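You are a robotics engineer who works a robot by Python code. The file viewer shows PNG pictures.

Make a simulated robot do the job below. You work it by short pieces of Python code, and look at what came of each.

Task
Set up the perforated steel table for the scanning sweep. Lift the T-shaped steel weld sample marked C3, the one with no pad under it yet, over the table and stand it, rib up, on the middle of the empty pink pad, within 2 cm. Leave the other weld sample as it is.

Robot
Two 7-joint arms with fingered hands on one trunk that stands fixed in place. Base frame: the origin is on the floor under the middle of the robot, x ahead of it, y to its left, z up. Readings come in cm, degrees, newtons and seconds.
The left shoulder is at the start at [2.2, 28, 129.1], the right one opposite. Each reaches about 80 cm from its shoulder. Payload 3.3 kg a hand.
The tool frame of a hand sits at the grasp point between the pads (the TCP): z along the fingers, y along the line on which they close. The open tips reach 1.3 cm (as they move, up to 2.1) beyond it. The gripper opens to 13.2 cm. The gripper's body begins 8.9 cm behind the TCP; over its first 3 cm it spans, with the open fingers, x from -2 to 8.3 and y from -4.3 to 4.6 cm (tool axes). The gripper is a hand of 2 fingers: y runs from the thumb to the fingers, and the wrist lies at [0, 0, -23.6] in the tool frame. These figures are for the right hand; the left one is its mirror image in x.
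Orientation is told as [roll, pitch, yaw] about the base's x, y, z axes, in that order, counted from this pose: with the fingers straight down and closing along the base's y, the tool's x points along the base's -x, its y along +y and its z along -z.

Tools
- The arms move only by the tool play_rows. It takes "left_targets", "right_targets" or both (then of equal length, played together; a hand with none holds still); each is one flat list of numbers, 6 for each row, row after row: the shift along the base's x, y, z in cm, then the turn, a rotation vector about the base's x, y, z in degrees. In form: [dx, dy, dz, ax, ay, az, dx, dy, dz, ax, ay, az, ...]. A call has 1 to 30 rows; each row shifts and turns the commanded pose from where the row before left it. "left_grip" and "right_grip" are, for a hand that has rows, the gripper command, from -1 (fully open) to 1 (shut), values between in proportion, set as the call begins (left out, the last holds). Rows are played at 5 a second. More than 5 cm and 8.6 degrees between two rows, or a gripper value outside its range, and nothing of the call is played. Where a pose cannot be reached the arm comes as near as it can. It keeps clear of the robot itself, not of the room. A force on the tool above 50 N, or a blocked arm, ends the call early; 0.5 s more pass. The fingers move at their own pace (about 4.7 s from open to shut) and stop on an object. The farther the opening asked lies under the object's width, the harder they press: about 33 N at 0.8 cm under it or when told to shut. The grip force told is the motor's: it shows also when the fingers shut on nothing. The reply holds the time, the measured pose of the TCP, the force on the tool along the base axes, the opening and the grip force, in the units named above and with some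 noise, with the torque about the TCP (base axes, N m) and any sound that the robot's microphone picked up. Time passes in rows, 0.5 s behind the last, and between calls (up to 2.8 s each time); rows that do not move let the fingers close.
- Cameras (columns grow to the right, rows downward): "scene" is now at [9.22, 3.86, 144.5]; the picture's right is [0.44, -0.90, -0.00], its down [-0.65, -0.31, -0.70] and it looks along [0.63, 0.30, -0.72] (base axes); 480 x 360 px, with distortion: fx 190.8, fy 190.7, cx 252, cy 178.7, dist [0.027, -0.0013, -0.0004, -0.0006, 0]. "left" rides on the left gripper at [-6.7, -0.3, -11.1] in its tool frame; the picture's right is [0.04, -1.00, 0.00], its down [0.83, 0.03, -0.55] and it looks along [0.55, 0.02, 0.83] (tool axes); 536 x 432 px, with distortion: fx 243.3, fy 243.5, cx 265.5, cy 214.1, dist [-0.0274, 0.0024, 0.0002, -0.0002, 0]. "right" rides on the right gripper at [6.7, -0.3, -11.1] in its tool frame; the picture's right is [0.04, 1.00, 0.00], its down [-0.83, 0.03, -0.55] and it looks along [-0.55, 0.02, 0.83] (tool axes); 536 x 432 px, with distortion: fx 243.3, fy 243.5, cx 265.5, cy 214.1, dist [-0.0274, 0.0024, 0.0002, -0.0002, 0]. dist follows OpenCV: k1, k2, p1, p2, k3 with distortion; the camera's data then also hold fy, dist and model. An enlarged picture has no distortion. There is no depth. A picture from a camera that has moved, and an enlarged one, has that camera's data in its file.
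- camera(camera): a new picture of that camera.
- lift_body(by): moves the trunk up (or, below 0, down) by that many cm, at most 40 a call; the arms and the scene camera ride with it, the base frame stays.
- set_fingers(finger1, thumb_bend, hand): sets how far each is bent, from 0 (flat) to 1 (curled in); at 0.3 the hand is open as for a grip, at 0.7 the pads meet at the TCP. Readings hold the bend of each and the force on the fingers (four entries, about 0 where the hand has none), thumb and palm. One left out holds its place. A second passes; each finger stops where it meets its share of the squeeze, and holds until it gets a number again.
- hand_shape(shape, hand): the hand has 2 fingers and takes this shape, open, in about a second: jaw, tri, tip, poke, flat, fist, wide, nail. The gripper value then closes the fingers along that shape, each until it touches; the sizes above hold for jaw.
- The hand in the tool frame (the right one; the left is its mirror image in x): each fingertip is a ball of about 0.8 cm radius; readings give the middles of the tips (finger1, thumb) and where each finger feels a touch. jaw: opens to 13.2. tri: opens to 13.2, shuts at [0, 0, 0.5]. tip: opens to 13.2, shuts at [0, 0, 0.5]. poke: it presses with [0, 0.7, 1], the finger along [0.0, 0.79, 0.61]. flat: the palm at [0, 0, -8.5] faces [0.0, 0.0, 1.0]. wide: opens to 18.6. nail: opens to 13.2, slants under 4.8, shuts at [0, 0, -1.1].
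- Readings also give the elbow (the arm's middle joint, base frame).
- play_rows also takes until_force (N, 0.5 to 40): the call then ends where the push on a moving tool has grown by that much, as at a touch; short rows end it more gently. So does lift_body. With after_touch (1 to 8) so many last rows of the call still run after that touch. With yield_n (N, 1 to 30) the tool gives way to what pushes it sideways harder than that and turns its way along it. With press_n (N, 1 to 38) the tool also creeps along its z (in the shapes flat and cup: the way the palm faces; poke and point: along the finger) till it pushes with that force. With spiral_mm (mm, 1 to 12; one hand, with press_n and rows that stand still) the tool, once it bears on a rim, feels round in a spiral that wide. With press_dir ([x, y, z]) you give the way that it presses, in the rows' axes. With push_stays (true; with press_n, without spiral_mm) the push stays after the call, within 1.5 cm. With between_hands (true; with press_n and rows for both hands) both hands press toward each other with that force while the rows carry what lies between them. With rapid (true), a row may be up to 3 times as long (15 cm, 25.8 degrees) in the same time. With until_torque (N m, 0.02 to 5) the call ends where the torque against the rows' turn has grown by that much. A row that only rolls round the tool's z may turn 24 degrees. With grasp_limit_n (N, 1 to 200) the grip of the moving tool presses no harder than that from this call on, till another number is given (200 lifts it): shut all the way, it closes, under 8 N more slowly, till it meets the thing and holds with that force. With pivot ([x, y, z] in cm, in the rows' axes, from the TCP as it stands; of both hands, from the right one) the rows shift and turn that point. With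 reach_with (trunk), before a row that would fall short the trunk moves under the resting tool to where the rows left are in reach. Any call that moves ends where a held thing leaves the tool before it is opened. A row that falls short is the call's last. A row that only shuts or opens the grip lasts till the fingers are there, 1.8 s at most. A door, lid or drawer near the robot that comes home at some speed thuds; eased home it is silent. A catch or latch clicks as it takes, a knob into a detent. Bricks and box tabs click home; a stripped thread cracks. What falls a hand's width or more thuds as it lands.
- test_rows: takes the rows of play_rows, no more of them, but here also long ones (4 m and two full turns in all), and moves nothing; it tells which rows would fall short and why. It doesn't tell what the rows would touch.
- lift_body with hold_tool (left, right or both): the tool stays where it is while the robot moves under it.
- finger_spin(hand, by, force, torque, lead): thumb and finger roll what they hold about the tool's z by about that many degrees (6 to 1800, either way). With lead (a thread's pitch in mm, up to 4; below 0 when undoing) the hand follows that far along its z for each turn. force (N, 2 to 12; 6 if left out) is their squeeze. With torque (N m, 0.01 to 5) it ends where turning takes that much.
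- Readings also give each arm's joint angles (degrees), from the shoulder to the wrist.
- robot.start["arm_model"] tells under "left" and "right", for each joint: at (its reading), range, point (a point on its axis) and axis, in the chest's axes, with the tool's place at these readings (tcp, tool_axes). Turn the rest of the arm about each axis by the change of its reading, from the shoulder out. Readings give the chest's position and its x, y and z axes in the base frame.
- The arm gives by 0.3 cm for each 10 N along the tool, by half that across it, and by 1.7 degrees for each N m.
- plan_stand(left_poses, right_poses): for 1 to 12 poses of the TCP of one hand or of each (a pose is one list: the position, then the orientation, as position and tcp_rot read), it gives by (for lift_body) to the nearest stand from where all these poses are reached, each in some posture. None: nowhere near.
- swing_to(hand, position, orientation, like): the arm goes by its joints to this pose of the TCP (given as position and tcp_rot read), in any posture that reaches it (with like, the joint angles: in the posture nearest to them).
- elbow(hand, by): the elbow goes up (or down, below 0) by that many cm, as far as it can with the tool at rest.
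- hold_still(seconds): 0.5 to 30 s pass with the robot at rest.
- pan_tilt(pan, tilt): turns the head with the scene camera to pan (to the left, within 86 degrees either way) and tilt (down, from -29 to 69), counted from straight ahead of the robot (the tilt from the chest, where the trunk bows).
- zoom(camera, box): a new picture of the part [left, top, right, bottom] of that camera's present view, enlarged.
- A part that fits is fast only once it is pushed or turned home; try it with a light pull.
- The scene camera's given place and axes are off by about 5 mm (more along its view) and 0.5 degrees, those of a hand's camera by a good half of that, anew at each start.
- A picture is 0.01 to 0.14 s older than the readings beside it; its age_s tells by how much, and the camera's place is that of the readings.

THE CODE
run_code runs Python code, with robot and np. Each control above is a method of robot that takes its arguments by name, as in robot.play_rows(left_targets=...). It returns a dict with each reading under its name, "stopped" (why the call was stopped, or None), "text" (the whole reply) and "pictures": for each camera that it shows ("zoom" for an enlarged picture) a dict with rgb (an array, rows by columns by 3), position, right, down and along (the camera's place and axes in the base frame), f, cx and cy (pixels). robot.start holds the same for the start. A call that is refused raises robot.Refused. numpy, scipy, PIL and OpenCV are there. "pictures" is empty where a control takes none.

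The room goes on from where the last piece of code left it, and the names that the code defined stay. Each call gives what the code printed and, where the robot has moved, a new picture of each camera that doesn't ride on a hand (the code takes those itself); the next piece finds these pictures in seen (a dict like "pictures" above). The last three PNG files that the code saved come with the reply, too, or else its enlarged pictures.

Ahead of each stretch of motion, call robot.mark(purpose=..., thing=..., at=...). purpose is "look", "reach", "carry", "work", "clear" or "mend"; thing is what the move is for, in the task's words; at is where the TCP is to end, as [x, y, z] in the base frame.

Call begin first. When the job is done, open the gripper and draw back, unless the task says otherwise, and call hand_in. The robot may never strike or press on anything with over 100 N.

Request:
begin()

```text
The code runs in /workdir/runs/start0.
clock: 0.0
left_position: [38.68, 42.91, 120.9]
left_tcp_rot: [-0.1, 0.1, 0.1]
left_contact_force: [-0.8, 0.4, 0.1]
left_wrist_torque: [-0.05, -0.02, 0.02]
left_opening: 13.18
left_grasp_force: 0.1
left_shape: jaw
left_bend: [0.3, 0.3]
left_finger forces: [0.1, 0.1, 0.1, 0.0, 0.0, 0.0]
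left_fingertips: [[0.02, 7.4, 0.5], [0.0, -7.48, 0.48]]
left_joint angles: [140.5, -5.8, 118.4, 85.4, 73.8, 51.1, -74.2]
left_elbow: [21.98, 27.67, 150.53]
right_position: [34.63, 0.54, 121.0]
right_tcp_rot: [-0.1, 0.2, 0.1]
right_contact_force: [0.1, 0.0, 0.3]
right_wrist_torque: [0.0, -0.01, -0.02]
right_opening: 13.21
right_grasp_force: 0.0
right_shape: jaw
right_bend: [0.3, 0.3]
right_finger forces: [0.0, 0.1, 0.1, 0.0, 0.1, 0.1]
right_fingertips: [[-0.03, 7.4, 0.5], [0.05, -7.32, 0.57]]
right_joint angles: [155.4, -17.7, -137.3, 83.0, -12.3, 66.4, 124.0]
right_elbow: [15.76, -17.45, 153.04]
trunk travel left (down, up): [-57.2, 18.9]
chest position: [0.68, 0.2, 129.11]
chest axes: [[0.9999, 0.0004, -0.0111], [-0.0004, 1.0, -0.0015], [0.0111, 0.0016, 0.9999]]
head pan, tilt: [25.9, 45.6]
at 0 s; pictures: scene
```

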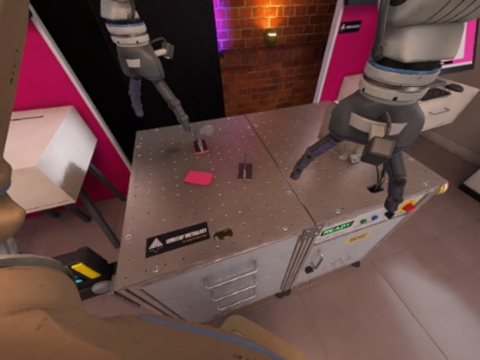

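```python
from PIL import Image
import numpy as np
def save(p,name,scale=1):
    im=Image.fromarray(np.asarray(p['rgb']).astype(np.uint8))
    if scale!=1: im=im.resize((int(im.width*scale),int(im.height*scale)),Image.LANCZOS)
    im.save(name)
def info(p): print({k:(np.round(v,4).tolist() if not isinstance(v,str) else v) for k,v in p.items() if k!='rgb'}, np.asarray(p['rgb']).shape)
z=robot.zoom(camera='scene',box=[170,115,280,200])['pictures']['zoom']; save(z,'z0.png'); info(z)
L0=robot.camera(camera='left')['pictures']['left']; save(L0,'l0.png',2); info(L0)
R0=robot.camera(camera='right')['pictures']['right']; save(R0,'r0.png',2); info(R0)
print(robot.start.keys()); S0=robot.start['pictures']['scene']; info(S0)
```

```text
{'position': [9.22, 3.86, 144.5], 'right': [0.437, -0.8995, -0.0001], 'down': [-0.6452, -0.3134, -0.6967], 'along': [0.6267, 0.3045, -0.7173], 'f': 806.4, 'cx': 352.9, 'cy': 268.4, 'age_s': 0.037} (358, 480, 3)
{'position': [45.34, 42.73, 132.11], 'right': [-0.0396, -0.9992, 0.0023], 'down': [-0.8321, 0.0342, 0.5537], 'along': [-0.5533, 0.0199, -0.8328], 'f': 243.3, 'cx': 265.5, 'cy': 214.1, 'fy': 243.5, 'dist': [-0.0274, 0.0024, 0.0002, -0.0002, 0.0], 'model': 'radial', 'age_s': 0.038} (432, 536, 3)
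{'position': [28.07, 0.48, 132.05], 'right': [-0.0416, 0.9991, -0.0025], 'down': [0.8329, 0.0361, 0.5522], 'along': [0.5517, 0.021, -0.8338], 'f': 243.3, 'cx': 265.5, 'cy': 214.1, 'fy': 243.5, 'dist': [-0.0274, 0.0024, 0.0002, -0.0002, 0.0], 'model': 'radial', 'age_s': 0.029} (432, 536, 3)
dict_keys(['stopped', 'text', 'clock', 'left_position', 'left_tcp_rot', 'left_contact_force', 'left_wrist_torque', 'left_opening', 'left_grasp_force', 'left_shape', 'left_bend', 'left_finger forces', 'left_fingertips', 'left_joint angles', 'left_elbow', 'right_position', 'right_tcp_rot', 'right_contact_force', 'right_wrist_torque', 'right_opening', 'right_grasp_force', 'right_shape', 'right_bend', 'right_finger forces', 'right_fingertips', 'right_joint angles', 'right_elbow', 'trunk travel left (down, up)', 'chest position', 'chest axes', 'head pan, tilt', 'pictures', 'arm_model'])
{'position': [9.22, 3.86, 144.5], 'right': [0.437, -0.8995, -0.0001], 'down': [-0.6452, -0.3134, -0.6967], 'along': [0.6267, 0.3045, -0.7173], 'f': 190.8, 'cx': 252.0, 'cy': 178.7, 'fy': 190.7, 'dist': [0.027, -0.0013, -0.0004, -0.0006, 0.0], 'model': 'radial', 'age_s': 0.037} (360, 480, 3)
at 0 s; pictures: z0.png, l0.png, r0.png
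```

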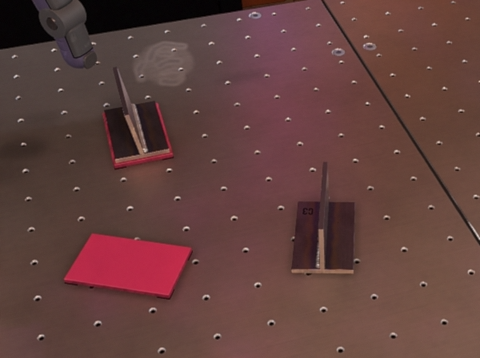

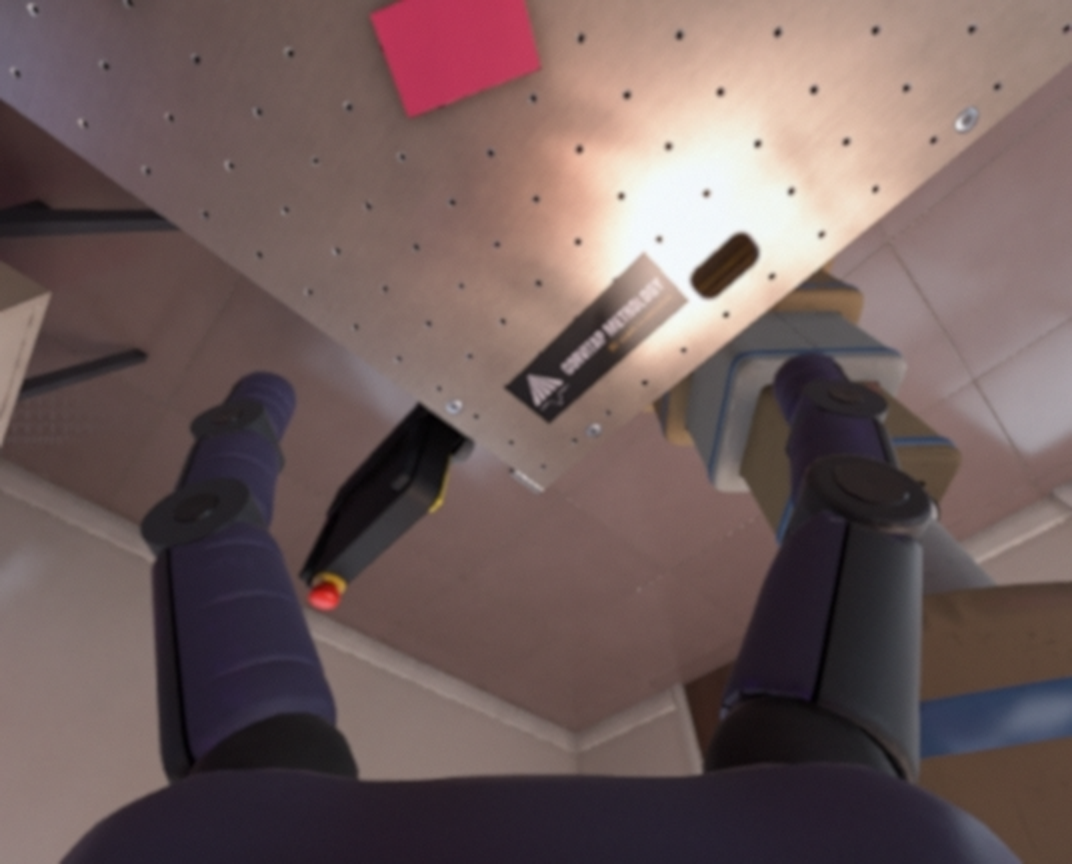

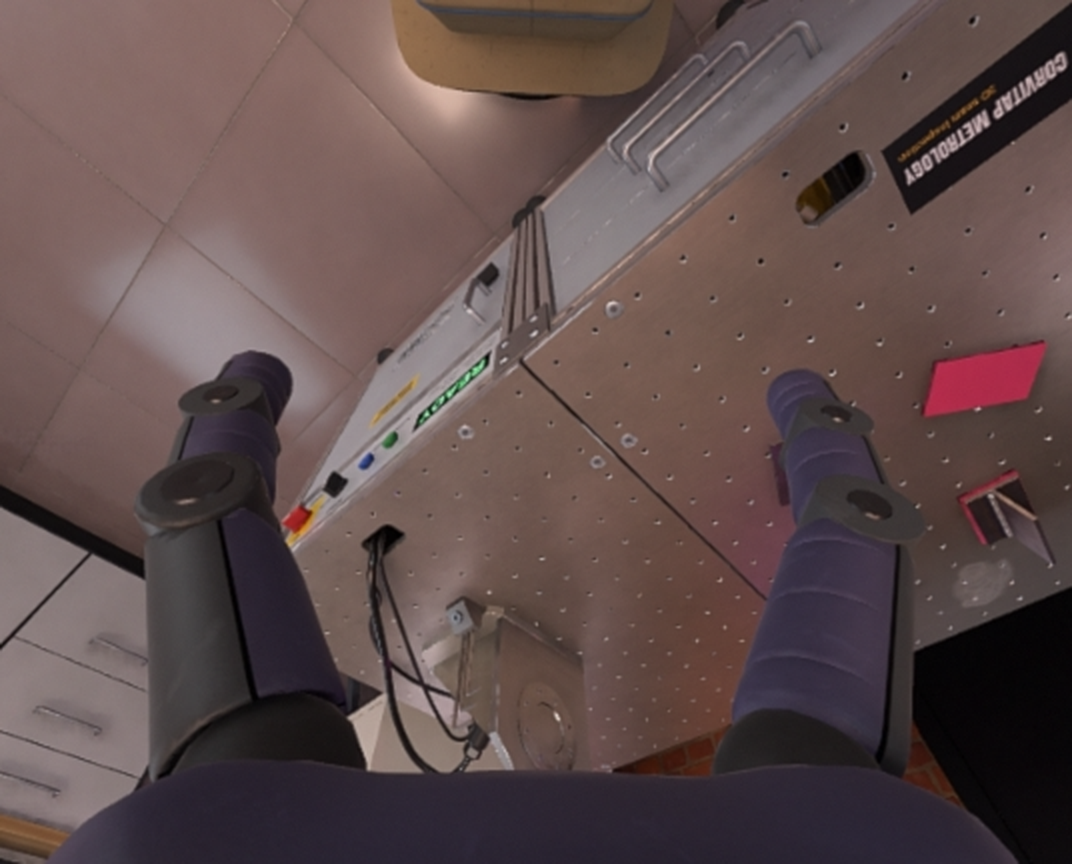

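```python
zc=robot.zoom(camera='scene',box=[222,152,270,188])['pictures']['zoom']; save(zc,'zc.png',2); info(zc)
zp=robot.zoom(camera='scene',box=[175,160,223,196])['pictures']['zoom']; save(zp,'zp.png',2); info(zp)
zr=robot.zoom(camera='right',box=[436,150,536,230])['pictures']['zoom']; save(zr,'zr.png',2); info(zr)
```

```text
{'position': [9.22, 3.86, 144.5], 'right': [0.437, -0.8995, -0.0001], 'down': [-0.6452, -0.3134, -0.6967], 'along': [0.6267, 0.3045, -0.7173], 'f': 1899.0, 'cx': 299.5, 'cy': 265.7, 'age_s': 0.037} (358, 480, 3)
{'position': [9.22, 3.86, 144.5], 'right': [0.437, -0.8995, -0.0001], 'down': [-0.6452, -0.3134, -0.6967], 'along': [0.6267, 0.3045, -0.7173], 'f': 1899.0, 'cx': 765.4, 'cy': 186.0, 'age_s': 0.037} (358, 480, 3)
{'position': [28.07, 0.48, 132.05], 'right': [-0.0416, 0.9991, -0.0025], 'down': [0.8329, 0.0361, 0.5522], 'along': [0.5517, 0.021, -0.8338], 'f': 1216.2, 'cx': -864.5, 'cy': 341.8, 'age_s': 0.029} (434, 536, 3)
at 0 s; pictures: zc.png, zp.png, zr.png
```

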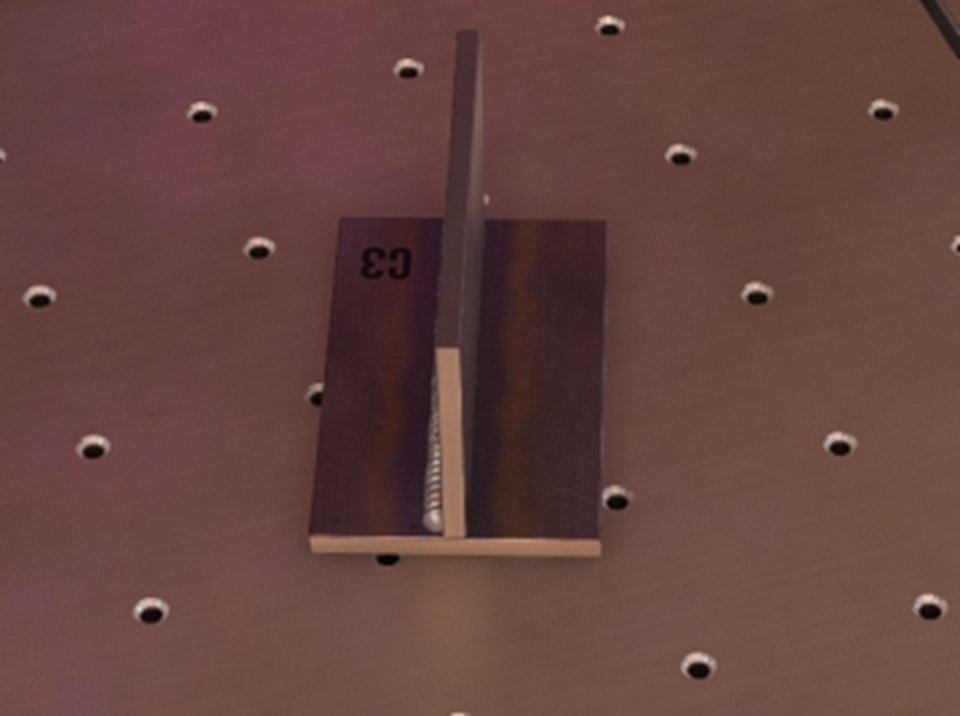

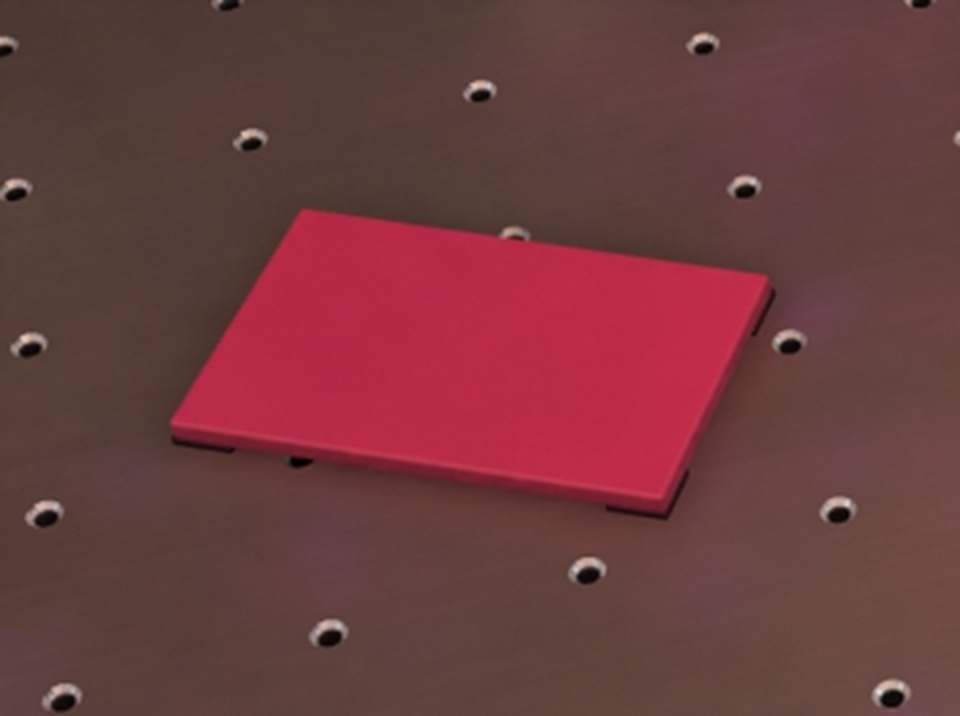

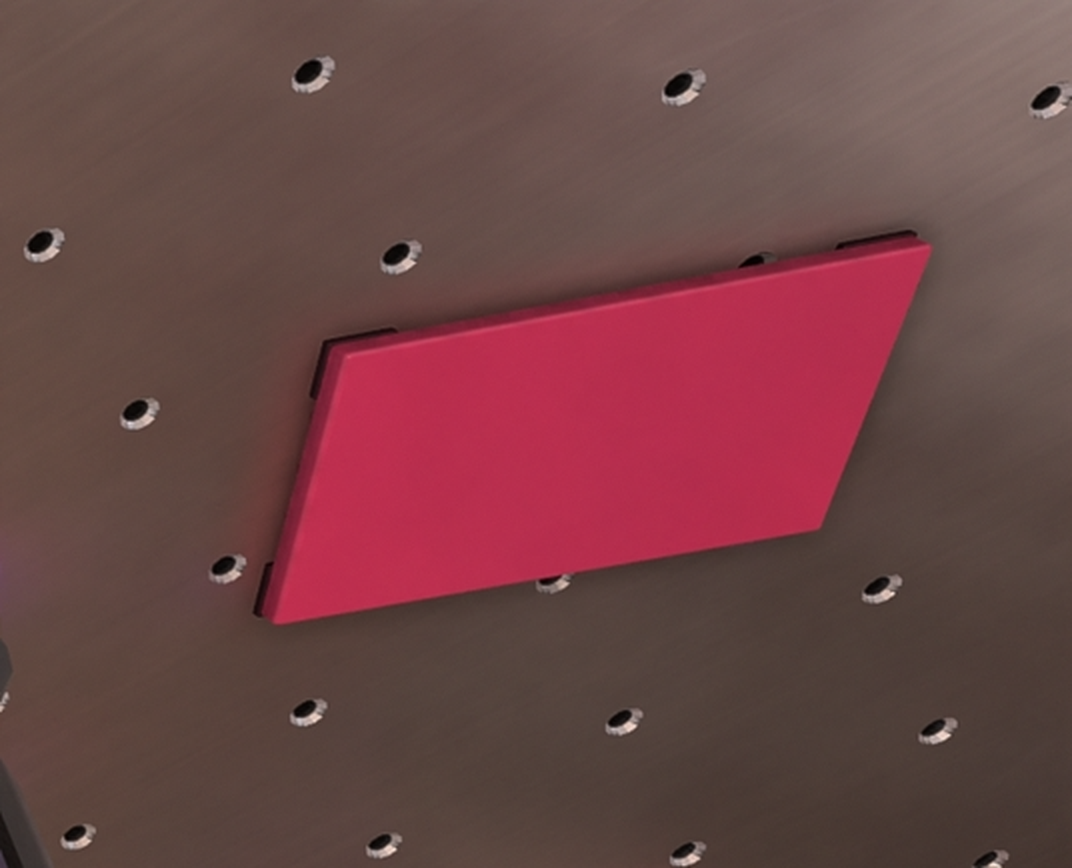

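```python
import cv2
def ray(p,u,v,s=1):
    # u,v in a picture enlarged s times
    u=(u+0.5)/s-0.5; v=(v+0.5)/s-0.5
    if 'dist' in p:
        K=np.array([[p['f'],0,p['cx']],[0,p['fy'],p['cy']],[0,0,1.]])
        x,y=cv2.undistortPoints(np.array([[[u,v]]],float),K,np.array(p['dist'],float))[0,0]
    else: x=(u-p['cx'])/p['f']; y=(v-p['cy'])/p['f']
    d=x*np.array(p['right'])+y*np.array(p['down'])+np.array(p['along'])
    return np.array(p['position'],float), d/np.linalg.norm(d)
def tri(rs):
    A=np.zeros((3,3));b=np.zeros(3)
    for o,d in rs:
        M=np.eye(3)-np.outer(d,d);A+=M;b+=M@o
    X=np.linalg.solve(A,b)
    return X,[round(float(np.linalg.norm(np.cross(X-o,d))),2) for o,d in rs]
def onz(r,z):
    o,d=r; return o+d*(z-o[2])/d[2]
def proj(p,X,s=1):
    q=np.array(X)-np.array(p['position']); x=q@p['right']/(q@p['along']); y=q@p['down']/(q@p['along'])
    if 'dist' in p:
        k1,k2,p1,p2,k3=p['dist']; r2=x*x+y*y; c=1+k1*r2+k2*r2*r2
        x,y=x*c+2*p1*x*y+p2*(r2+2*x*x), y*c+p1*(r2+2*y*y)+2*p2*x*y
    u=p['f']*x+p['cx']; v=p.get('fy',p['f'])*y+p['cy']
    return np.array([(u+.5)*s-.5,(v+.5)*s-.5])
np.set_printoptions(precision=2,suppress=True)
# near-left, near-right, far-right, far-left
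sp=[(172,421),(662,498),(769,277),(303,209)]
rp=[(931,246),(345,356),(274,625),(821,528)]
lp=[(410,117),(541,67),None,(371,15)]
for a,b,c in zip(sp,rp,lp):
    rs=[ray(zp,*a,2),ray(zr,*b,2)]
    print('2',tri(rs))
    if c: print('3',tri(rs+[ray(L0,*c,2)]), tri([rs[1],ray(L0,*c,2)]))
zl=robot.zoom(camera='left',box=[170,0,290,96])['pictures']['zoom']; save(zl,'zl.png',2); info(zl)
```

```text
2 (array([44.44, 51.32, 89.1 ]), [0.03, 0.03])
3 (array([44.95, 52.02, 88.35]), [0.02, 0.28, 0.27]) (array([44.95, 52.02, 88.36]), [0.28, 0.28])
2 (array([47.04, 41.27, 89.19]), [0.06, 0.06])
3 (array([47.65, 41.92, 88.34]), [0.12, 0.28, 0.28]) (array([47.66, 41.93, 88.48]), [0.27, 0.27])
2 (array([52.96, 42.68, 89.45]), [0.05, 0.05])
2 (array([50.33, 52.65, 89.4 ]), [0.02, 0.02])
3 (array([51.14, 53.69, 88.37]), [0.08, 0.34, 0.3]) (array([51.12, 53.71, 88.42]), [0.32, 0.32])
{'position': [45.34, 42.73, 132.11], 'right': [-0.0396, -0.9992, 0.0023], 'down': [-0.8321, 0.0342, 0.5537], 'along': [-0.5533, 0.0199, -0.8328], 'f': 1050.0, 'cx': 424.9, 'cy': 946.8, 'age_s': 0.038} (434, 536, 3)
at 0 s; pictures: zl.png
```

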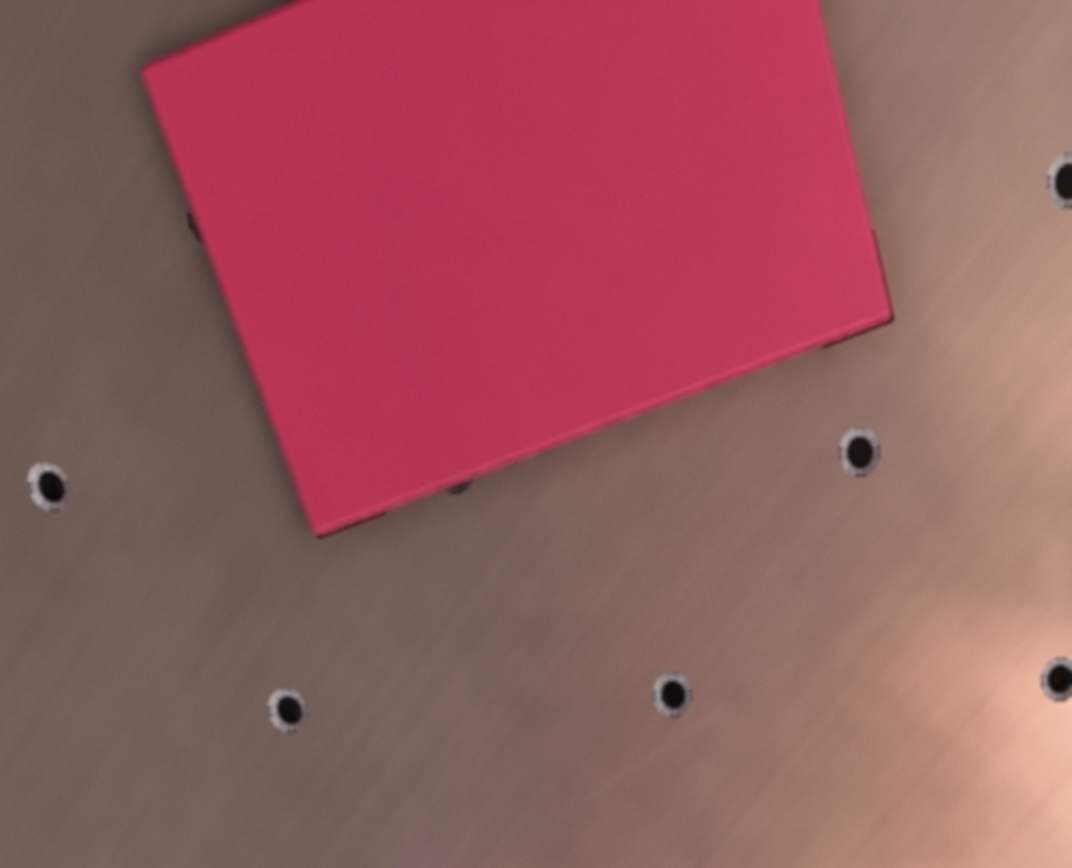

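```python
# holes: scene zoom zp, right zoom zr, left zoom zl
H=[((587,570),(401,257),(859,451)),((328,633),(683,87),(672,694)),((837,510),(139,413),None),((44,514),(1050,99),None),((891,693),(44,245),None),((29,345),None,(48,486))]
H=[((587,570),(401,257),(859,451)),((328,633),(683,87),(672,694)),((44,514),(1050,99),(287,709)),((837,510),(139,413),(1068,181))]
P=[]
for a,b,c in H:
    rs=[ray(zp,*a,2),ray(zr,*b,2),ray(zl,*c,2)]
    X,e=tri(rs);P.append(X);print(X,e,tri(rs[1:])[0],tri([rs[0],rs[2]])[0])
print([np.linalg.norm(P[0]-P[i]) for i in (1,3)])
zt=87.7
pad=np.array([onz(ray(zp,*a,2),88.35) for a in sp]);print(pad,pad.mean(0))
pad2=np.array([onz(ray(zr,*a,2),88.35) for a in rp]);print(pad2,pad2.mean(0))
print([onz(ray(zl,*a,2),88.35) for a in [(318,534),(891,316),(142,71)]])
for i in range(4): d=pad[(i+1)%4]-pad[i];print(np.linalg.norm(d),np.degrees(np.arctan2(d[1],d[0])))
b0=[onz(ray(zc,*a,2),zt) for a in [(311,552),(600,556)]];print('bottom',b0)
for zz in (88.2,88.3,88.4):
    B=np.array([onz(ray(zc,*a,2),zz) for a in [(310,535),(601,540),(607,221),(340,217)]]);print(zz,B,B.mean(0))
for i in range(4): d=B[(i+1)%4]-B[i];print(np.linalg.norm(d),np.degrees(np.arctan2(d[1],d[0])))
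print('rib foot',onz(ray(zc,455,537,2),88.3))
for zz in (93,94,94.5,95): print(zz,[onz(ray(zc,*a,2),zz) for a in [(437,348),(459,348),(457,31),(478,31)]])
```

```text
[45.78 42.53 87.74] [0.09, 0.26, 0.24] [45.78 42.54 87.84] [45.94 42.51 87.5 ]
[42.24 46.11 87.66] [0.05, 0.24, 0.24] [42.24 46.11 87.72] [42.38 46.11 87.49]
[42.25 53.27 87.57] [0.02, 0.28, 0.26] [42.25 53.28 87.55] [42.41 53.28 87.44]
[49.3  38.96 87.78] [0.13, 0.26, 0.24] [49.3  38.98 87.92] [49.48 38.92 87.51]
[np.float64(5.040565913249637), np.float64(5.0131992421275315)]
[[44.95 51.99 88.35]
 [47.55 41.79 88.35]
 [53.77 43.41 88.35]
 [51.14 53.61 88.35]] [49.35 47.7  88.35]
[[44.7  52.16 88.35]
 [47.46 42.14 88.35]
 [53.65 43.84 88.35]
 [50.86 53.91 88.35]] [49.17 48.01 88.35]
[array([45.18, 51.95, 88.35]), array([47.84, 41.85, 88.35]), array([51.41, 53.63, 88.35])]
10.529638223946986 -75.69434908852331
6.43011306310942 14.655981805707043
10.526936013118023 104.45326302172712
6.402976652592575 -165.36702669017717
bottom [array([55.71, 33.1 , 87.7 ]), array([58.22, 27.66, 87.7 ])]
88.2 [[55.72 33.1  88.2 ]
 [58.21 27.63 88.2 ]
 [67.23 31.86 88.2 ]
 [64.74 37.32 88.2 ]] [61.47 32.48 88.2 ]
88.3 [[55.63 33.05 88.3 ]
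 [58.13 27.59 88.3 ]
 [67.13 31.81 88.3 ]
 [64.64 37.26 88.3 ]] [61.38 32.43 88.3 ]
88.4 [[55.55 32.99 88.4 ]
 [58.04 27.55 88.4 ]
 [67.03 31.76 88.4 ]
 [64.54 37.2  88.4 ]] [61.29 32.38 88.4 ]
5.989596238431895 -65.46312021608985
9.928739907155286 25.1204373439051
5.981357928046084 114.60538884058761
9.9215077326462 -154.92673970471216
rib foot [56.89 30.33 88.3 ]
93 [array([57.38, 30.84, 93.  ]), array([57.57, 30.45, 93.  ]), array([66.48, 35.12, 93.  ]), array([66.68, 34.71, 93.  ])]
94 [array([56.45, 30.32, 94.  ]), array([56.63, 29.94, 94.  ]), array([65.37, 34.51, 94.  ]), array([65.57, 34.11, 94.  ])]
94.5 [array([55.98, 30.06, 94.5 ]), array([56.16, 29.68, 94.5 ]), array([64.82, 34.21, 94.5 ]), array([65.01, 33.81, 94.5 ])]
95 [array([55.51, 29.8 , 95.  ]), array([55.69, 29.42, 95.  ]), array([64.26, 33.9 , 95.  ]), array([64.45, 33.51, 95.  ])]
at 0 s; pictures: none, as the robot has not moved
```

```python
for turn in (79.3,-100.7):
    rows=[22.7,-10.4,-19.9,0,0,25, 0,0,-9.3,0,0,0, 0,0,6,0,0,0, -12.1,15.3,0,0,0,turn, 0,0,-5.4,0,0,0, 0,0,12,0,0,0]
    print(robot.test_rows(left_targets=rows)['text'])
print('other',[onz(ray(z,*a),88.4) for a in [(115,167),(173,156),(157,101),(102,110)]])
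for j in robot.start['arm_model']['left'].items(): print(j)
zo=robot.zoom(camera='scene',box=[178,126,226,162])['pictures']['zoom']; save(zo,'zo.png',2)
```

```text
left hand would fall short: row 1, 2, 3, 4 (row 1: joint 3 at its end (1 is at the shoulder); short by 11.5 cm and 9.0 degrees; another posture of the arm reaches the last pose; with reach_with the robot looks for a place from which the rows are in reach)
left fingertips at the last pose, as now bent (base frame): [[42.0, 45.8, 104.0], [56.5, 49.5, 104.0]]
left hand would fall short: row 1, 2, 3, 4 (row 1: joint 3 at its end (1 is at the shoulder); short by 11.5 cm and 9.0 degrees; another posture of the arm reaches the last pose; with reach_with the robot looks for a place from which the rows are in reach)
left fingertips at the last pose, as now bent (base frame): [[56.4, 49.5, 104.0], [41.9, 45.8, 104.0]]
other [array([60.8 , 58.14, 88.4 ]), array([65.23, 53.51, 88.4 ]), array([73.34, 61.47, 88.4 ]), array([68.9 , 66.29, 88.4 ])]
('at', [140.46, -5.82, 118.35, 85.38, 73.77, 51.07, -74.15])
('range', [[-66.0, 170.0], [-23.0, 147.0], [-147.0, 147.0], [2.0, 144.0], [-84.0, 84.0], [-115.0, 115.0], [-172.0, 172.0]])
('point', [[1.57, 21.22, 0.13], [1.57, 27.82, 0.14], [7.08, 26.93, 6.86], [21.14, 27.31, 21.88], [32.2, 43.95, 20.77], [37.55, 42.46, 16.39], [37.62, 42.47, 10.89]])
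('axis', [[0.0, -1.0, -0.0015], [-0.7732, -0.001, 0.6341], [-0.6308, 0.1026, -0.7691], [-0.65, 0.4715, 0.596], [-0.5947, 0.1728, -0.7852], [0.2727, 0.9621, 0.0052], [-0.0127, -0.0018, 0.9999]])
('slides', [False, False, False, False, False, False, False])
('tcp', [37.85, 42.5, -7.24])
('tool_axes', [[-0.9999, -0.0003, -0.0127], [-0.0004, 1.0, 0.0018], [0.0127, 0.0018, -0.9999]])
at 0 s; pictures: scene, zo.png
```

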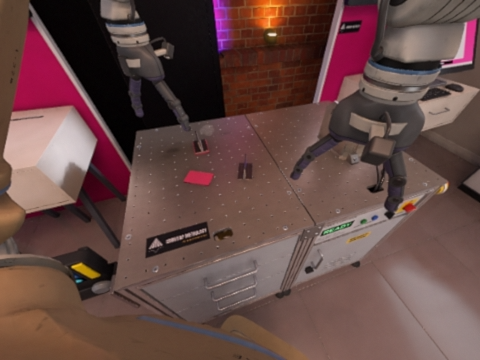

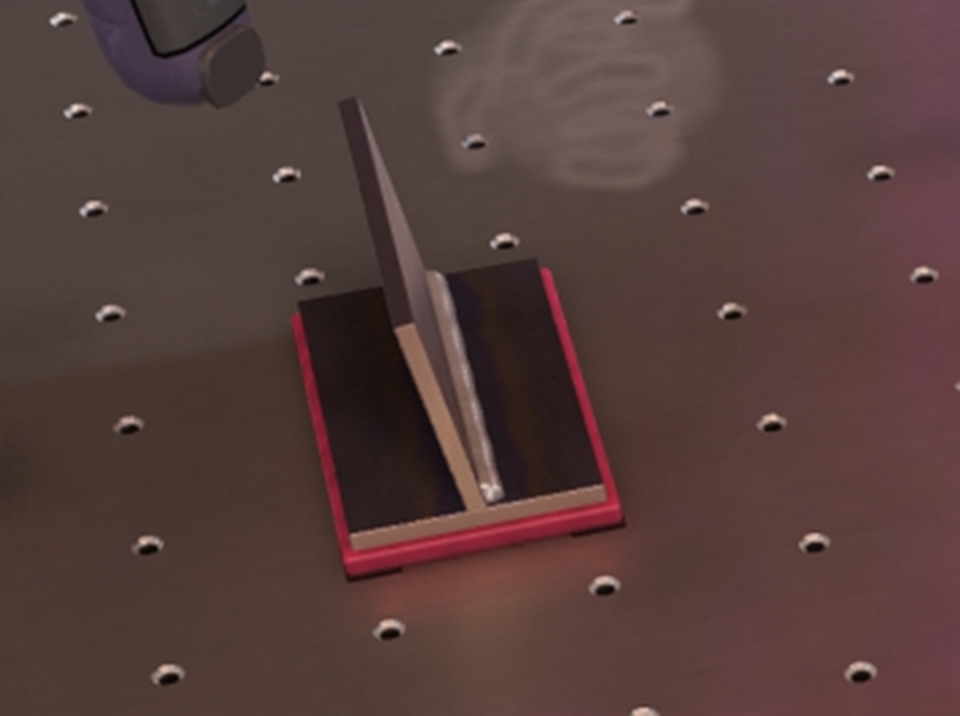

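```python
from scipy.spatial.transform import Rotation as Rot
from scipy.optimize import least_squares
am=robot.start['arm_model']['left']
q0=np.array(am['at']); rng=np.array(am['range']); PT=np.array(am['point']); AX=np.array(am['axis'])
CP=np.array(robot.start['chest position']); CA=np.array(robot.start['chest axes']).T
def fk(q,dz=0):
    R=np.eye(3);t=np.zeros(3);pts=[]
    for i in range(7):
        pts.append(CP+[0,0,dz]+CA@(R@PT[i]+t))
        Ri=Rot.from_rotvec(AX[i]/np.linalg.norm(AX[i])*np.radians(q[i]-q0[i])).as_matrix()
        t=t+R@(PT[i]-Ri@PT[i]);R=R@Ri
    return CP+[0,0,dz]+CA@(R@np.array(am['tcp'])+t), CA@R@np.array(am['tool_axes']).T, np.array(pts)
D=np.diag([-1.,1,-1])
def Rt(rpy): return Rot.from_euler('xyz',rpy,degrees=True).as_matrix()@D
print(fk(q0)[:2])
def ik(p,rpy,qs,dz=0,w=0.003,m=3):
    def f(q):
        X,R,_=fk(q,dz); return np.r_[X-p,np.degrees(Rot.from_matrix(R@Rt(rpy).T).as_rotvec())*.5,w*(q-qs)]
    s=least_squares(f,np.clip(qs,rng[:,0]+m+.1,rng[:,1]-m-.1),bounds=(rng[:,0]+m,rng[:,1]-m))
    return s.x,np.linalg.norm(s.fun[:6])
rs=np.random.RandomState(0)
for name,p,rpy in [('pre',[61.4,32.5,101],[0,0,25]),('grasp',[61.4,32.5,91.7],[0,0,25]),('p+',[49.3,47.8,92.3],[0,0,104.4]),('p-',[49.3,47.8,92.3],[0,0,-75.6])]:
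    print(name)
    for dz in (0,-10,-20):
        q,e=ik(np.array(p),rpy,q0,dz);print('  near',dz,q,round(e,2),fk(q,dz)[2][3])
    for k in range(6):
        q,e=ik(np.array(p),rpy,rs.uniform(rng[:,0],rng[:,1]))
        if e<.2: print('    ',q,round(e,2),fk(q)[2][3])
print(robot.plan_stand(left_poses=[[61.4,32.5,101,0,0,25],[61.4,32.5,91.7,0,0,25],[49.3,47.8,92.3,0,0,104.4]])['text'])
```

```text
(array([ 38.43,  42.7 , 121.39]), array([[-1., -0.,  0.],
       [-0.,  1.,  0.],
       [-0.,  0., -1.]]))
pre
  near 0 [ 98.3    2.49 144.    25.61  58.13  48.51 -17.66] 5.16 [ 31.3   30.96 130.89]
  near -10 [110.17   1.91 144.    30.44  65.29  53.27 -14.58] 5.99 [ 30.35  30.66 126.84]
  near -20 [121.45   1.14 144.    34.65  70.45  57.08 -12.28] 8.09 [ 28.34  30.27 122.21]
grasp
  near 0 [ 87.16   2.71 144.    21.1   49.96  43.22 -20.86] 5.61 [ 31.07  31.07 125.24]
  near -10 [ 99.14   2.46 144.    25.96  58.69  48.87 -17.43] 5.17 [ 31.27  30.94 121.32]
  near -20 [110.99   1.86 144.    30.76  65.72  53.56 -14.39] 6.1 [ 30.24  30.64 117.24]
p+
  near 0 [ 93.06  18.17 144.    36.6   51.81  42.92  35.36] 0.03 [ 29.46  38.69 128.14]
  near -10 [110.77  15.49 144.    51.12  48.36  50.43  27.76] 0.01 [ 28.93  37.41 126.64]
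  near -20 [119.38  18.72 144.    42.01  62.68  64.04  40.93] 0.25 [ 27.01  38.95 120.27]
     [  87.16   23.33 -139.53   21.15  -62.46   44.68  -64.88] 0.01 [ 29.53  37.88 125.47]
     [  66.85   28.88    1.95   16.1   -63.51  -79.56 -130.02] 0.0 [ 26.68  42.19 121.6 ]
     [ 75.52  14.83  23.76   5.    62.85 -68.3  112.81] 0.01 [ 29.82  36.6  124.52]
     [ 88.08  21.33 141.12  23.55  61.78  43.53  46.97] 0.02 [ 28.6   40.27 125.9 ]
p-
  near 0 [  90.74   19.35  141.74   30.78   57.18   42.68 -138.74] 0.01 [ 29.14  39.33 127.11]
  near -10 [ 104.32   17.46  134.31   36.68   68.6    46.2  -133.49] 0.01 [ 29.09  38.7  123.79]
  near -20 [ 118.84   19.14  144.     40.63   64.25   64.27 -137.48] 0.25 [ 27.04  39.15 120.  ]
     [ 69.65  13.54  15.66  15.57  63.72 -78.92 -67.05] 0.01 [ 29.5   35.6  121.75]
     [  49.21   17.25    9.95   51.09   16.81 -102.5   -21.57] 0.0 [ 24.87  37.14 113.05]
     [  88.76   25.   -138.99   25.73  -61.11   42.44  117.28] 0.06 [ 29.34  38.66 126.27]
by: None
at 0 s; pictures: scene
```

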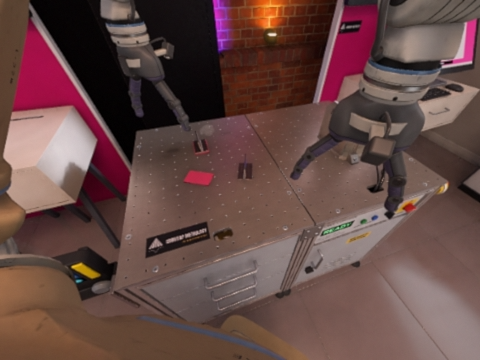

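```python
def rv(Ra,Rb): return np.degrees(Rot.from_matrix(Rb@Ra.T).as_rotvec())
p0=np.array(robot.start['left_position']); R00=Rt(robot.start['left_tcp_rot'])
for tilt in (20,25,30,35,40):
  for yaw2 in (104.4,-75.6):
    Rg=Rt([0,-tilt,25.1]); g=np.array([61.4,32.5,91.9]); Rp=Rt([0,-tilt,yaw2]); pl=np.array([49.3,47.8,92.6])
    W=[(g-9*Rg[:,2],[0,-tilt,25.1]),(g,[0,-tilt,25.1]),(g+[0,0,5],[0,-tilt,25.1]),((g+pl)/2+[0,0,5],[0,-tilt,(25.1+yaw2)/2]),(pl+[0,0,4],[0,-tilt,yaw2]),(pl,[0,-tilt,yaw2]),(pl-12*Rp[:,2],[0,-tilt,yaw2])]
    rows=[];pp,RR=p0,R00;q=q0
    print('tilt',tilt,yaw2)
    for p,rpy in W:
        rows+=list(p-pp)+list(rv(RR,Rt(rpy)));pp,RR=p,Rt(rpy)
        q,e=ik(p,rpy,q);print('   ',q,round(e,2))
    print(robot.test_rows(left_targets=[float(x) for x in rows])['text'].split('\n')[0])
```

```text
tilt 20 104.4
    [108.34 -17.12 139.33  64.29  35.94  23.48 -34.5 ] 0.0
    [ 91.18  -6.99 144.    39.04  28.17  30.01 -34.01] 0.0
    [ 99.29  -9.17 142.76  46.72  31.88  30.23 -34.29] 0.0
    [104.27  -9.17 144.    60.48  23.09  35.19  -8.19] 0.0
    [102.59   0.53 144.    56.83  22.62  47.6   21.5 ] 0.0
    [ 96.04   1.81 144.    51.26  23.2   46.24  24.41] 0.0
    [111.91  -4.66 143.65  59.84  26.99  54.8   25.46] 0.0
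every row is in reach
tilt 20 -75.6
    [108.34 -17.12 139.33  64.29  35.94  23.48 -34.5 ] 0.0
    [ 91.18  -6.99 144.    39.04  28.17  30.01 -34.01] 0.0
    [ 99.29  -9.17 142.76  46.72  31.88  30.23 -34.29] 0.0
    [100.87   4.62 129.42  56.27  60.48  10.2  -90.53] 0.0
    [  93.64   30.96  144.     27.77   75.8    34.8  -135.39] 2.21
    [  87.6    30.58  144.     25.2    73.36   30.2  -136.01] 2.62
    [ 106.51   34.94  144.     34.19   76.77   45.12 -139.68] 2.96
left hand would fall short: row 5, 6, 7 (row 5: joint 3 at its end (1 is at the shoulder); short by 3.2 cm and 16.0 degrees; another posture of the arm reaches the last pose; with reach_with the robot looks for a place from which the rows are in reach)
tilt 25 104.4
    [111.22 -20.   144.    73.75  27.41  16.31 -39.54] 0.51
    [ 94.1  -12.2  144.    51.22  21.8   20.05 -36.94] 0.0
    [101.96 -14.01 143.39  57.77  25.25  21.12 -37.73] 0.0
    [104.45 -13.45 144.    65.02  17.09  31.65  -8.84] 0.0
    [101.16  -2.49 144.    56.57  17.    49.3   20.57] 0.0
    [ 94.59  -1.06 144.    50.72  17.38  48.4   23.41] 0.0
    [109.76  -8.38 144.    58.6   21.81  57.12  25.51] 0.0
left hand would fall short: row 1 (row 1: the arm would meet the robot's body; short by 6.3 cm and 7.0 degrees; another posture of the arm reaches the last pose; with reach_with the robot looks for a place from which the rows are in reach)
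tilt 25 -75.6
    [111.22 -20.   144.    73.75  27.41  16.31 -39.54] 0.51
    [ 94.1  -12.2  144.    51.22  21.8   20.05 -36.94] 0.0
    [101.96 -14.01 143.39  57.77  25.25  21.12 -37.73] 0.0
    [102.44   4.78 131.41  63.39  58.83   3.95 -97.03] 0.0
    [  92.36   33.17  144.     26.65   79.27   30.7  -134.79] 3.04
    [  86.31   32.68  144.     24.14   76.72   26.04 -135.55] 3.48
    [ 105.2    38.11  144.     33.23   80.09   41.55 -139.75] 4.11
left hand would fall short: row 1, 5, 6, 7 (row 1: the arm would meet the robot's body; short by 6.3 cm and 7.0 degrees; another posture of the arm reaches the last pose; with reach_with the robot looks for a place from which the rows are in reach)
tilt 30 104.4
    [110.94 -20.   144.    76.88  25.78  10.38 -41.32] 2.46
    [ 95.18 -16.24 144.    59.14  16.54  11.82 -37.39] 0.0
    [103.08 -18.02 143.56  65.46  20.16  13.05 -38.48] 0.0
    [103.94 -17.37 144.    68.31  11.43  28.77  -8.62] 0.0
    [ 99.24  -5.16 144.    55.46  11.12  51.45  19.36] 0.0
    [ 92.57  -3.53 144.    49.12  11.27  51.12  22.08] 0.0
    [106.88 -11.61 144.    56.13  16.69  60.13  25.47] 0.0
left hand would fall short: row 1, 2, 3, 4, 5, 6, 7 (row 1: the arm would meet the robot's body; short by 10.7 cm and 13.0 degrees; another posture of the arm reaches the last pose; with reach_with the robot looks for a place from which the rows are in reach)
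tilt 30 -75.6
    [110.94 -20.   144.    76.88  25.78  10.38 -41.32] 2.46
    [ 95.18 -16.24 144.    59.14  16.54  11.82 -37.39] 0.0
    [103.08 -18.02 143.56  65.46  20.16  13.05 -38.48] 0.0
    [ 102.74    5.39  131.95   68.16   59.34   -2.88 -101.75] 0.0
    [  92.17   34.45  144.     28.61   81.     26.93 -136.5 ] 3.93
    [  84.76   34.62  144.     22.88   79.87   21.71 -135.03] 4.4
    [ 105.09   40.34  144.     35.41   81.     38.49 -142.42] 5.36
left hand would fall short: row 1, 2, 3, 5, 6, 7 (row 1: the arm would meet the robot's body; short by 10.7 cm and 13.0 degrees; the last pose is in reach with the trunk moved by -5.0 cm; with reach_with the robot looks for a place from which the rows are in reach)
tilt 35 104.4
    [110.55 -20.   144.    80.87  24.24   2.91 -43.37] 4.28
    [ 95.17 -19.71 144.    64.89  11.39   4.61 -36.43] 0.0
    [102.97 -20.   144.    69.55  15.93   6.78 -38.69] 0.59
    [102.53 -20.   144.    69.23   6.13  27.43  -8.25] 0.39
    [ 96.79  -7.45 144.    53.44   4.68  54.07  17.54] 0.0
    [ 89.89  -5.53 144.    46.31   4.47  54.43  19.98] 0.0
    [103.28 -14.26 144.    52.42  10.37  63.91  24.24] 0.0
left hand would fall short: row 1, 2, 3, 4, 5, 6, 7 (row 1: the arm would meet the robot's body; short by 12.9 cm and 18.0 degrees; another posture of the arm reaches the last pose; with reach_with the robot looks for a place from which the rows are in reach)
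tilt 35 -75.6
    [110.55 -20.   144.    80.87  24.24   2.91 -43.37] 4.28
    [ 95.17 -19.71 144.    64.89  11.39   4.61 -36.43] 0.0
    [102.97 -20.   144.    69.55  15.93   6.78 -38.69] 0.59
    [ 102.35    6.47  132.37   71.53   60.79   -9.49 -106.03] 0.0
    [  93.41   34.73  144.     34.02   81.     23.93 -140.58] 4.97
    [  84.79   35.24  144.     25.83   81.     18.02 -137.4 ] 5.39
    [ 105.5    42.08  144.     38.85   81.     35.9  -145.95] 6.74
left hand would fall short: row 1, 2, 3, 4, 5, 6, 7 (row 1: the arm would meet the robot's body; short by 12.9 cm and 18.0 degrees; no clear posture reaches the last pose from here; it does with the tool turned by [12.0, -6.0, 6.0] degrees about the base axes; with reach_with the robot looks for a place from which the rows are in reach)
tilt 40 104.4
    [109.89 -20.   144.    85.65  22.8   -6.24 -45.59] 5.94
    [ 93.64 -20.   144.    65.63   7.77  -0.05 -36.11] 1.16
    [101.85 -20.   144.    70.78  13.1    1.65 -39.01] 1.94
    [ 99.72 -20.   144.    65.56   1.1   29.07  -8.86] 1.76
    [ 93.7   -9.27 144.    50.29  -2.8   57.17  14.64] 0.0
    [ 86.34  -6.96 144.    41.79  -3.72  58.47  16.41] 0.0
    [ 98.65 -16.27 144.    46.97   1.46  68.56  20.56] 0.0
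left hand would fall short: row 1, 2, 3, 4, 5, 6, 7 (row 1: the arm would meet the robot's body; short by 14.4 cm and 22.0 degrees; another posture of the arm reaches the last pose; with reach_with the robot looks for a place from which the rows are in reach)
tilt 40 -75.6
    [109.89 -20.   144.    85.65  22.8   -6.24 -45.59] 5.94
    [ 93.64 -20.   144.    65.63   7.77  -0.05 -36.11] 1.16
    [101.85 -20.   144.    70.78  13.1    1.65 -39.01] 1.94
    [ 101.21    7.84  132.52   73.66   63.18  -16.   -109.94] 0.0
    [  94.65   34.9   144.     39.27   81.     21.28 -144.35] 6.19
    [  85.85   35.01  144.     31.13   81.     15.05 -141.14] 6.57
    [ 105.88   43.63  144.     42.26   81.     33.54 -149.22] 8.24
left hand would fall short: row 1, 2, 3, 4, 5, 6, 7 (row 1: the arm would meet the robot's body; short by 14.4 cm and 22.0 degrees; no clear posture reaches the last pose from here; it does with the tool turned by [25.0, -10.0, 14.0] degrees about the base axes; with reach_with the robot looks for a place from which the rows are in reach)
at 0 s; pictures: scene
```

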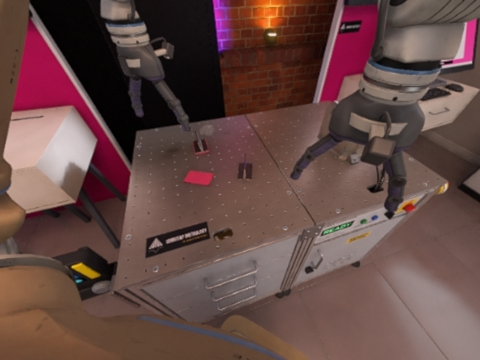

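```python
from scipy.spatial.transform import Slerp
cur=[p0.copy(),R00.copy()]
def rows_from(poses):
    out=[];pp,RR=cur
    for p,R in poses:
        out+=list(p-pp)+list(rv(RR,R));pp,RR=p,R
    return [float(x) for x in out]
def line(p,R,n,ease=True):
    pa,Ra=cur;w=np.radians(rv(Ra,R));out=[]
    for i in range(1,n+1):
        s=i/n
        if ease: s=.5-.5*np.cos(np.pi*s)
        out.append((pa+(p-pa)*s,Rot.from_rotvec(w*s).as_matrix()@Ra))
    return out
def show(r):
    for k in ('stopped','clock','left_position','left_tcp_rot','left_contact_force','left_wrist_torque','left_opening','left_grasp_force','left_finger forces','left_fingertips','left_joint angles','chest position'): print(k,r.get(k))
def play(poses,**k):
    r=robot.play_rows(left_targets=rows_from(poses),**k); cur[0],cur[1]=poses[-1]; return r
Rg=Rt([0,-20,25.1]); g=np.array([61.4,32.5,91.9]); pre=g-8*Rg[:,2]
ps=line(pre,Rg,14)
t=robot.test_rows(left_targets=rows_from(ps))['text'];print(t)
if t.startswith('every row'):
    robot.mark(purpose='reach',thing='weld sample C3',at=[float(x) for x in g])
    r=play(ps,left_grip=0.3);show(r)
    L1=robot.camera(camera='left')['pictures']['left'];save(L1,'l1.png',2);info(L1)
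```

```text
every row is in reach
left fingertips at the last pose, as now bent (base frame): [[55.9, 37.9, 99.2], [62.2, 24.4, 99.2]]
stopped None
clock 4.0
left_position [58.85, 31.24, 99.69]
left_tcp_rot [-0.1, -20.2, 25.2]
left_contact_force [0.2, 0.1, -0.2]
left_wrist_torque [-0.01, -0.02, 0.02]
left_opening 4.4
left_grasp_force 0.1
left_finger forces [0.0, 0.1, 0.0, 0.1, 0.0, 0.0]
left_fingertips [[-0.01, 3.03, 0.54], [0.0, -3.12, 0.53]]
left_joint angles [106.8, -18.7, 134.7, 64.1, 39.7, 21.1, -31.2]
chest position [0.63, 0.07, 128.98]
{'position': [61.17, 31.94, 112.38], 'right': [0.388, -0.9216, -0.012], 'down': [-0.8954, -0.38, 0.232], 'along': [-0.2183, -0.0792, -0.9726], 'f': 243.3, 'cx': 265.5, 'cy': 214.1, 'fy': 243.5, 'dist': [-0.0274, 0.0024, 0.0002, -0.0002, 0.0], 'model': 'radial', 'age_s': 0.028} (432, 536, 3)
at 4 s; pictures: scene, l1.png
```

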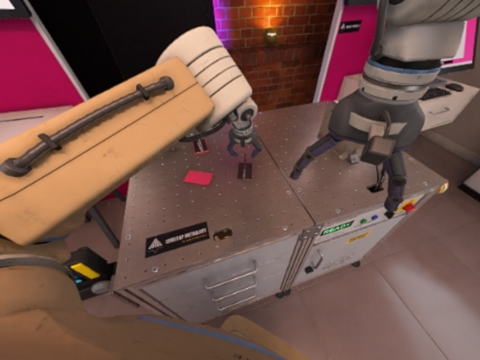

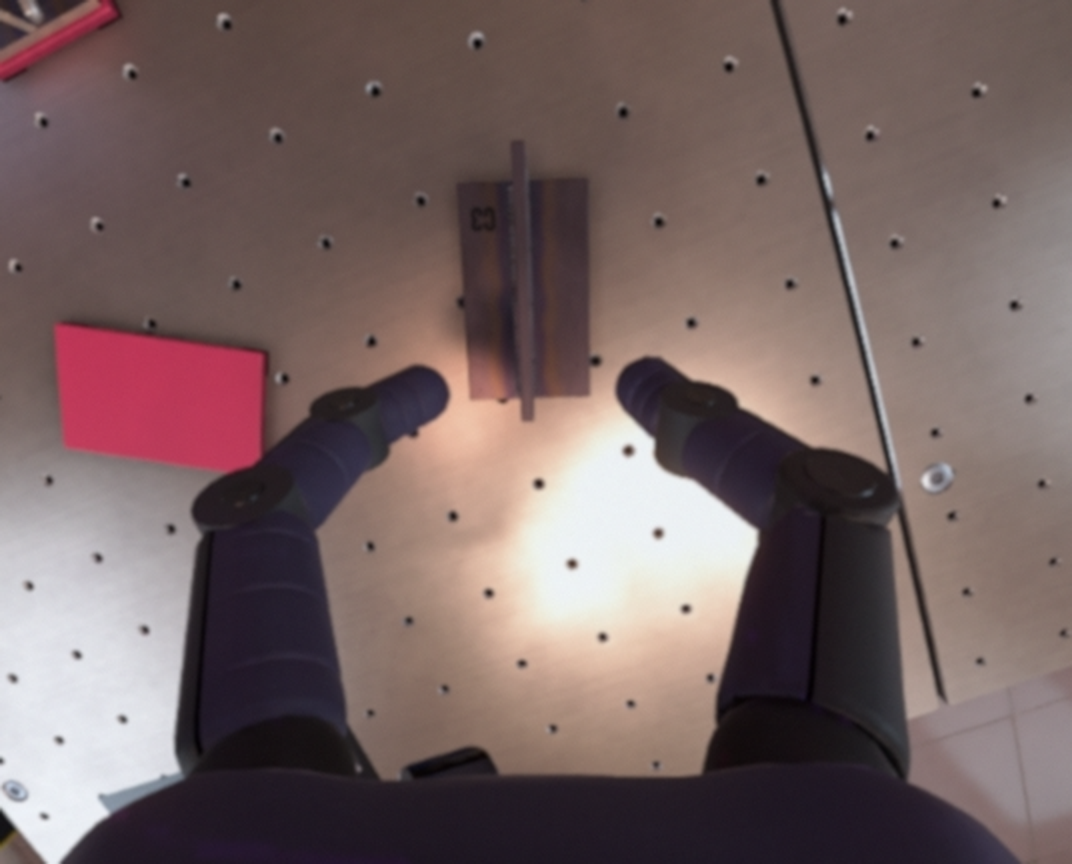

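```python
sb=[(310,535),(601,540),(607,221),(340,217)]; lb=[(470,399),(589,395),(588,177),(457,183)]
for a,b in zip(sb,lb): print(tri([ray(zc,*a,2),ray(L1,*b,2)]))
B=np.array([onz(ray(L1,*b,2),88.2) for b in lb]);print(B,B.mean(0))
for i in range(4): d=B[(i+1)%4]-B[i];print(np.linalg.norm(d),np.degrees(np.arctan2(d[1],d[0])))
for a,b in [((448,348),(528,420)),((467.5,31),(517.5,141))]: print(tri([ray(zc,*a,2),ray(L1,*b,2)]))
T=np.array([onz(ray(L1,*b,2),93.5) for b in [(528,420),(517.5,141)]]);d=T[1]-T[0];print(T,T.mean(0),np.linalg.norm(d),np.degrees(np.arctan2(d[1],d[0])))
print([onz(ray(L1,*b,2),88.35) for b in [(65,447),(265,353),(55,323)]])
# fingertip check
Rm=Rt(r['left_tcp_rot']);pm=np.array(r['left_position'])
for f in r['left_fingertips']: print(proj(L1,pm+Rm@np.array(f),2))
print(pre,pm-pre)
z1=robot.zoom(camera='left',box=[170,60,360,220])['pictures']['zoom'];save(z1,'z1.png',2)
```

```text
(array([55.93, 33.35, 87.91]), [0.1, 0.1])
(array([58.48, 27.85, 87.84]), [0.09, 0.09])
(array([67.82, 32.17, 87.61]), [0.02, 0.02])
(array([65.21, 37.68, 87.7 ]), [0.07, 0.07])
[[55.95 33.43 88.2 ]
 [58.47 27.99 88.2 ]
 [67.65 32.18 88.2 ]
 [65.1  37.63 88.2 ]] [61.8  32.81 88.2 ]
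5.995438507195868 -65.1033623404532
10.093600682363931 24.544818145559333
6.0165213860221805 115.07954541696057
10.074286760986059 -155.3361238683172
(array([57.19, 30.58, 93.27]), [0.08, 0.08])
(array([66.5 , 34.92, 93.06]), [0.05, 0.05])
[[57.21 30.67 93.5 ]
 [66.35 34.9  93.5 ]] [61.78 32.78 93.5 ] 10.076076489730172 24.842640460147393
[array([45.18, 52.42, 88.35]), array([54.17, 43.67, 88.35]), array([51.47, 54.06, 88.35])]
[418.11 399.8 ]
[641.78 391.8 ]
[58.92 31.34 99.42] [-0.07 -0.1   0.27]
at 4 s; pictures: z1.png
```

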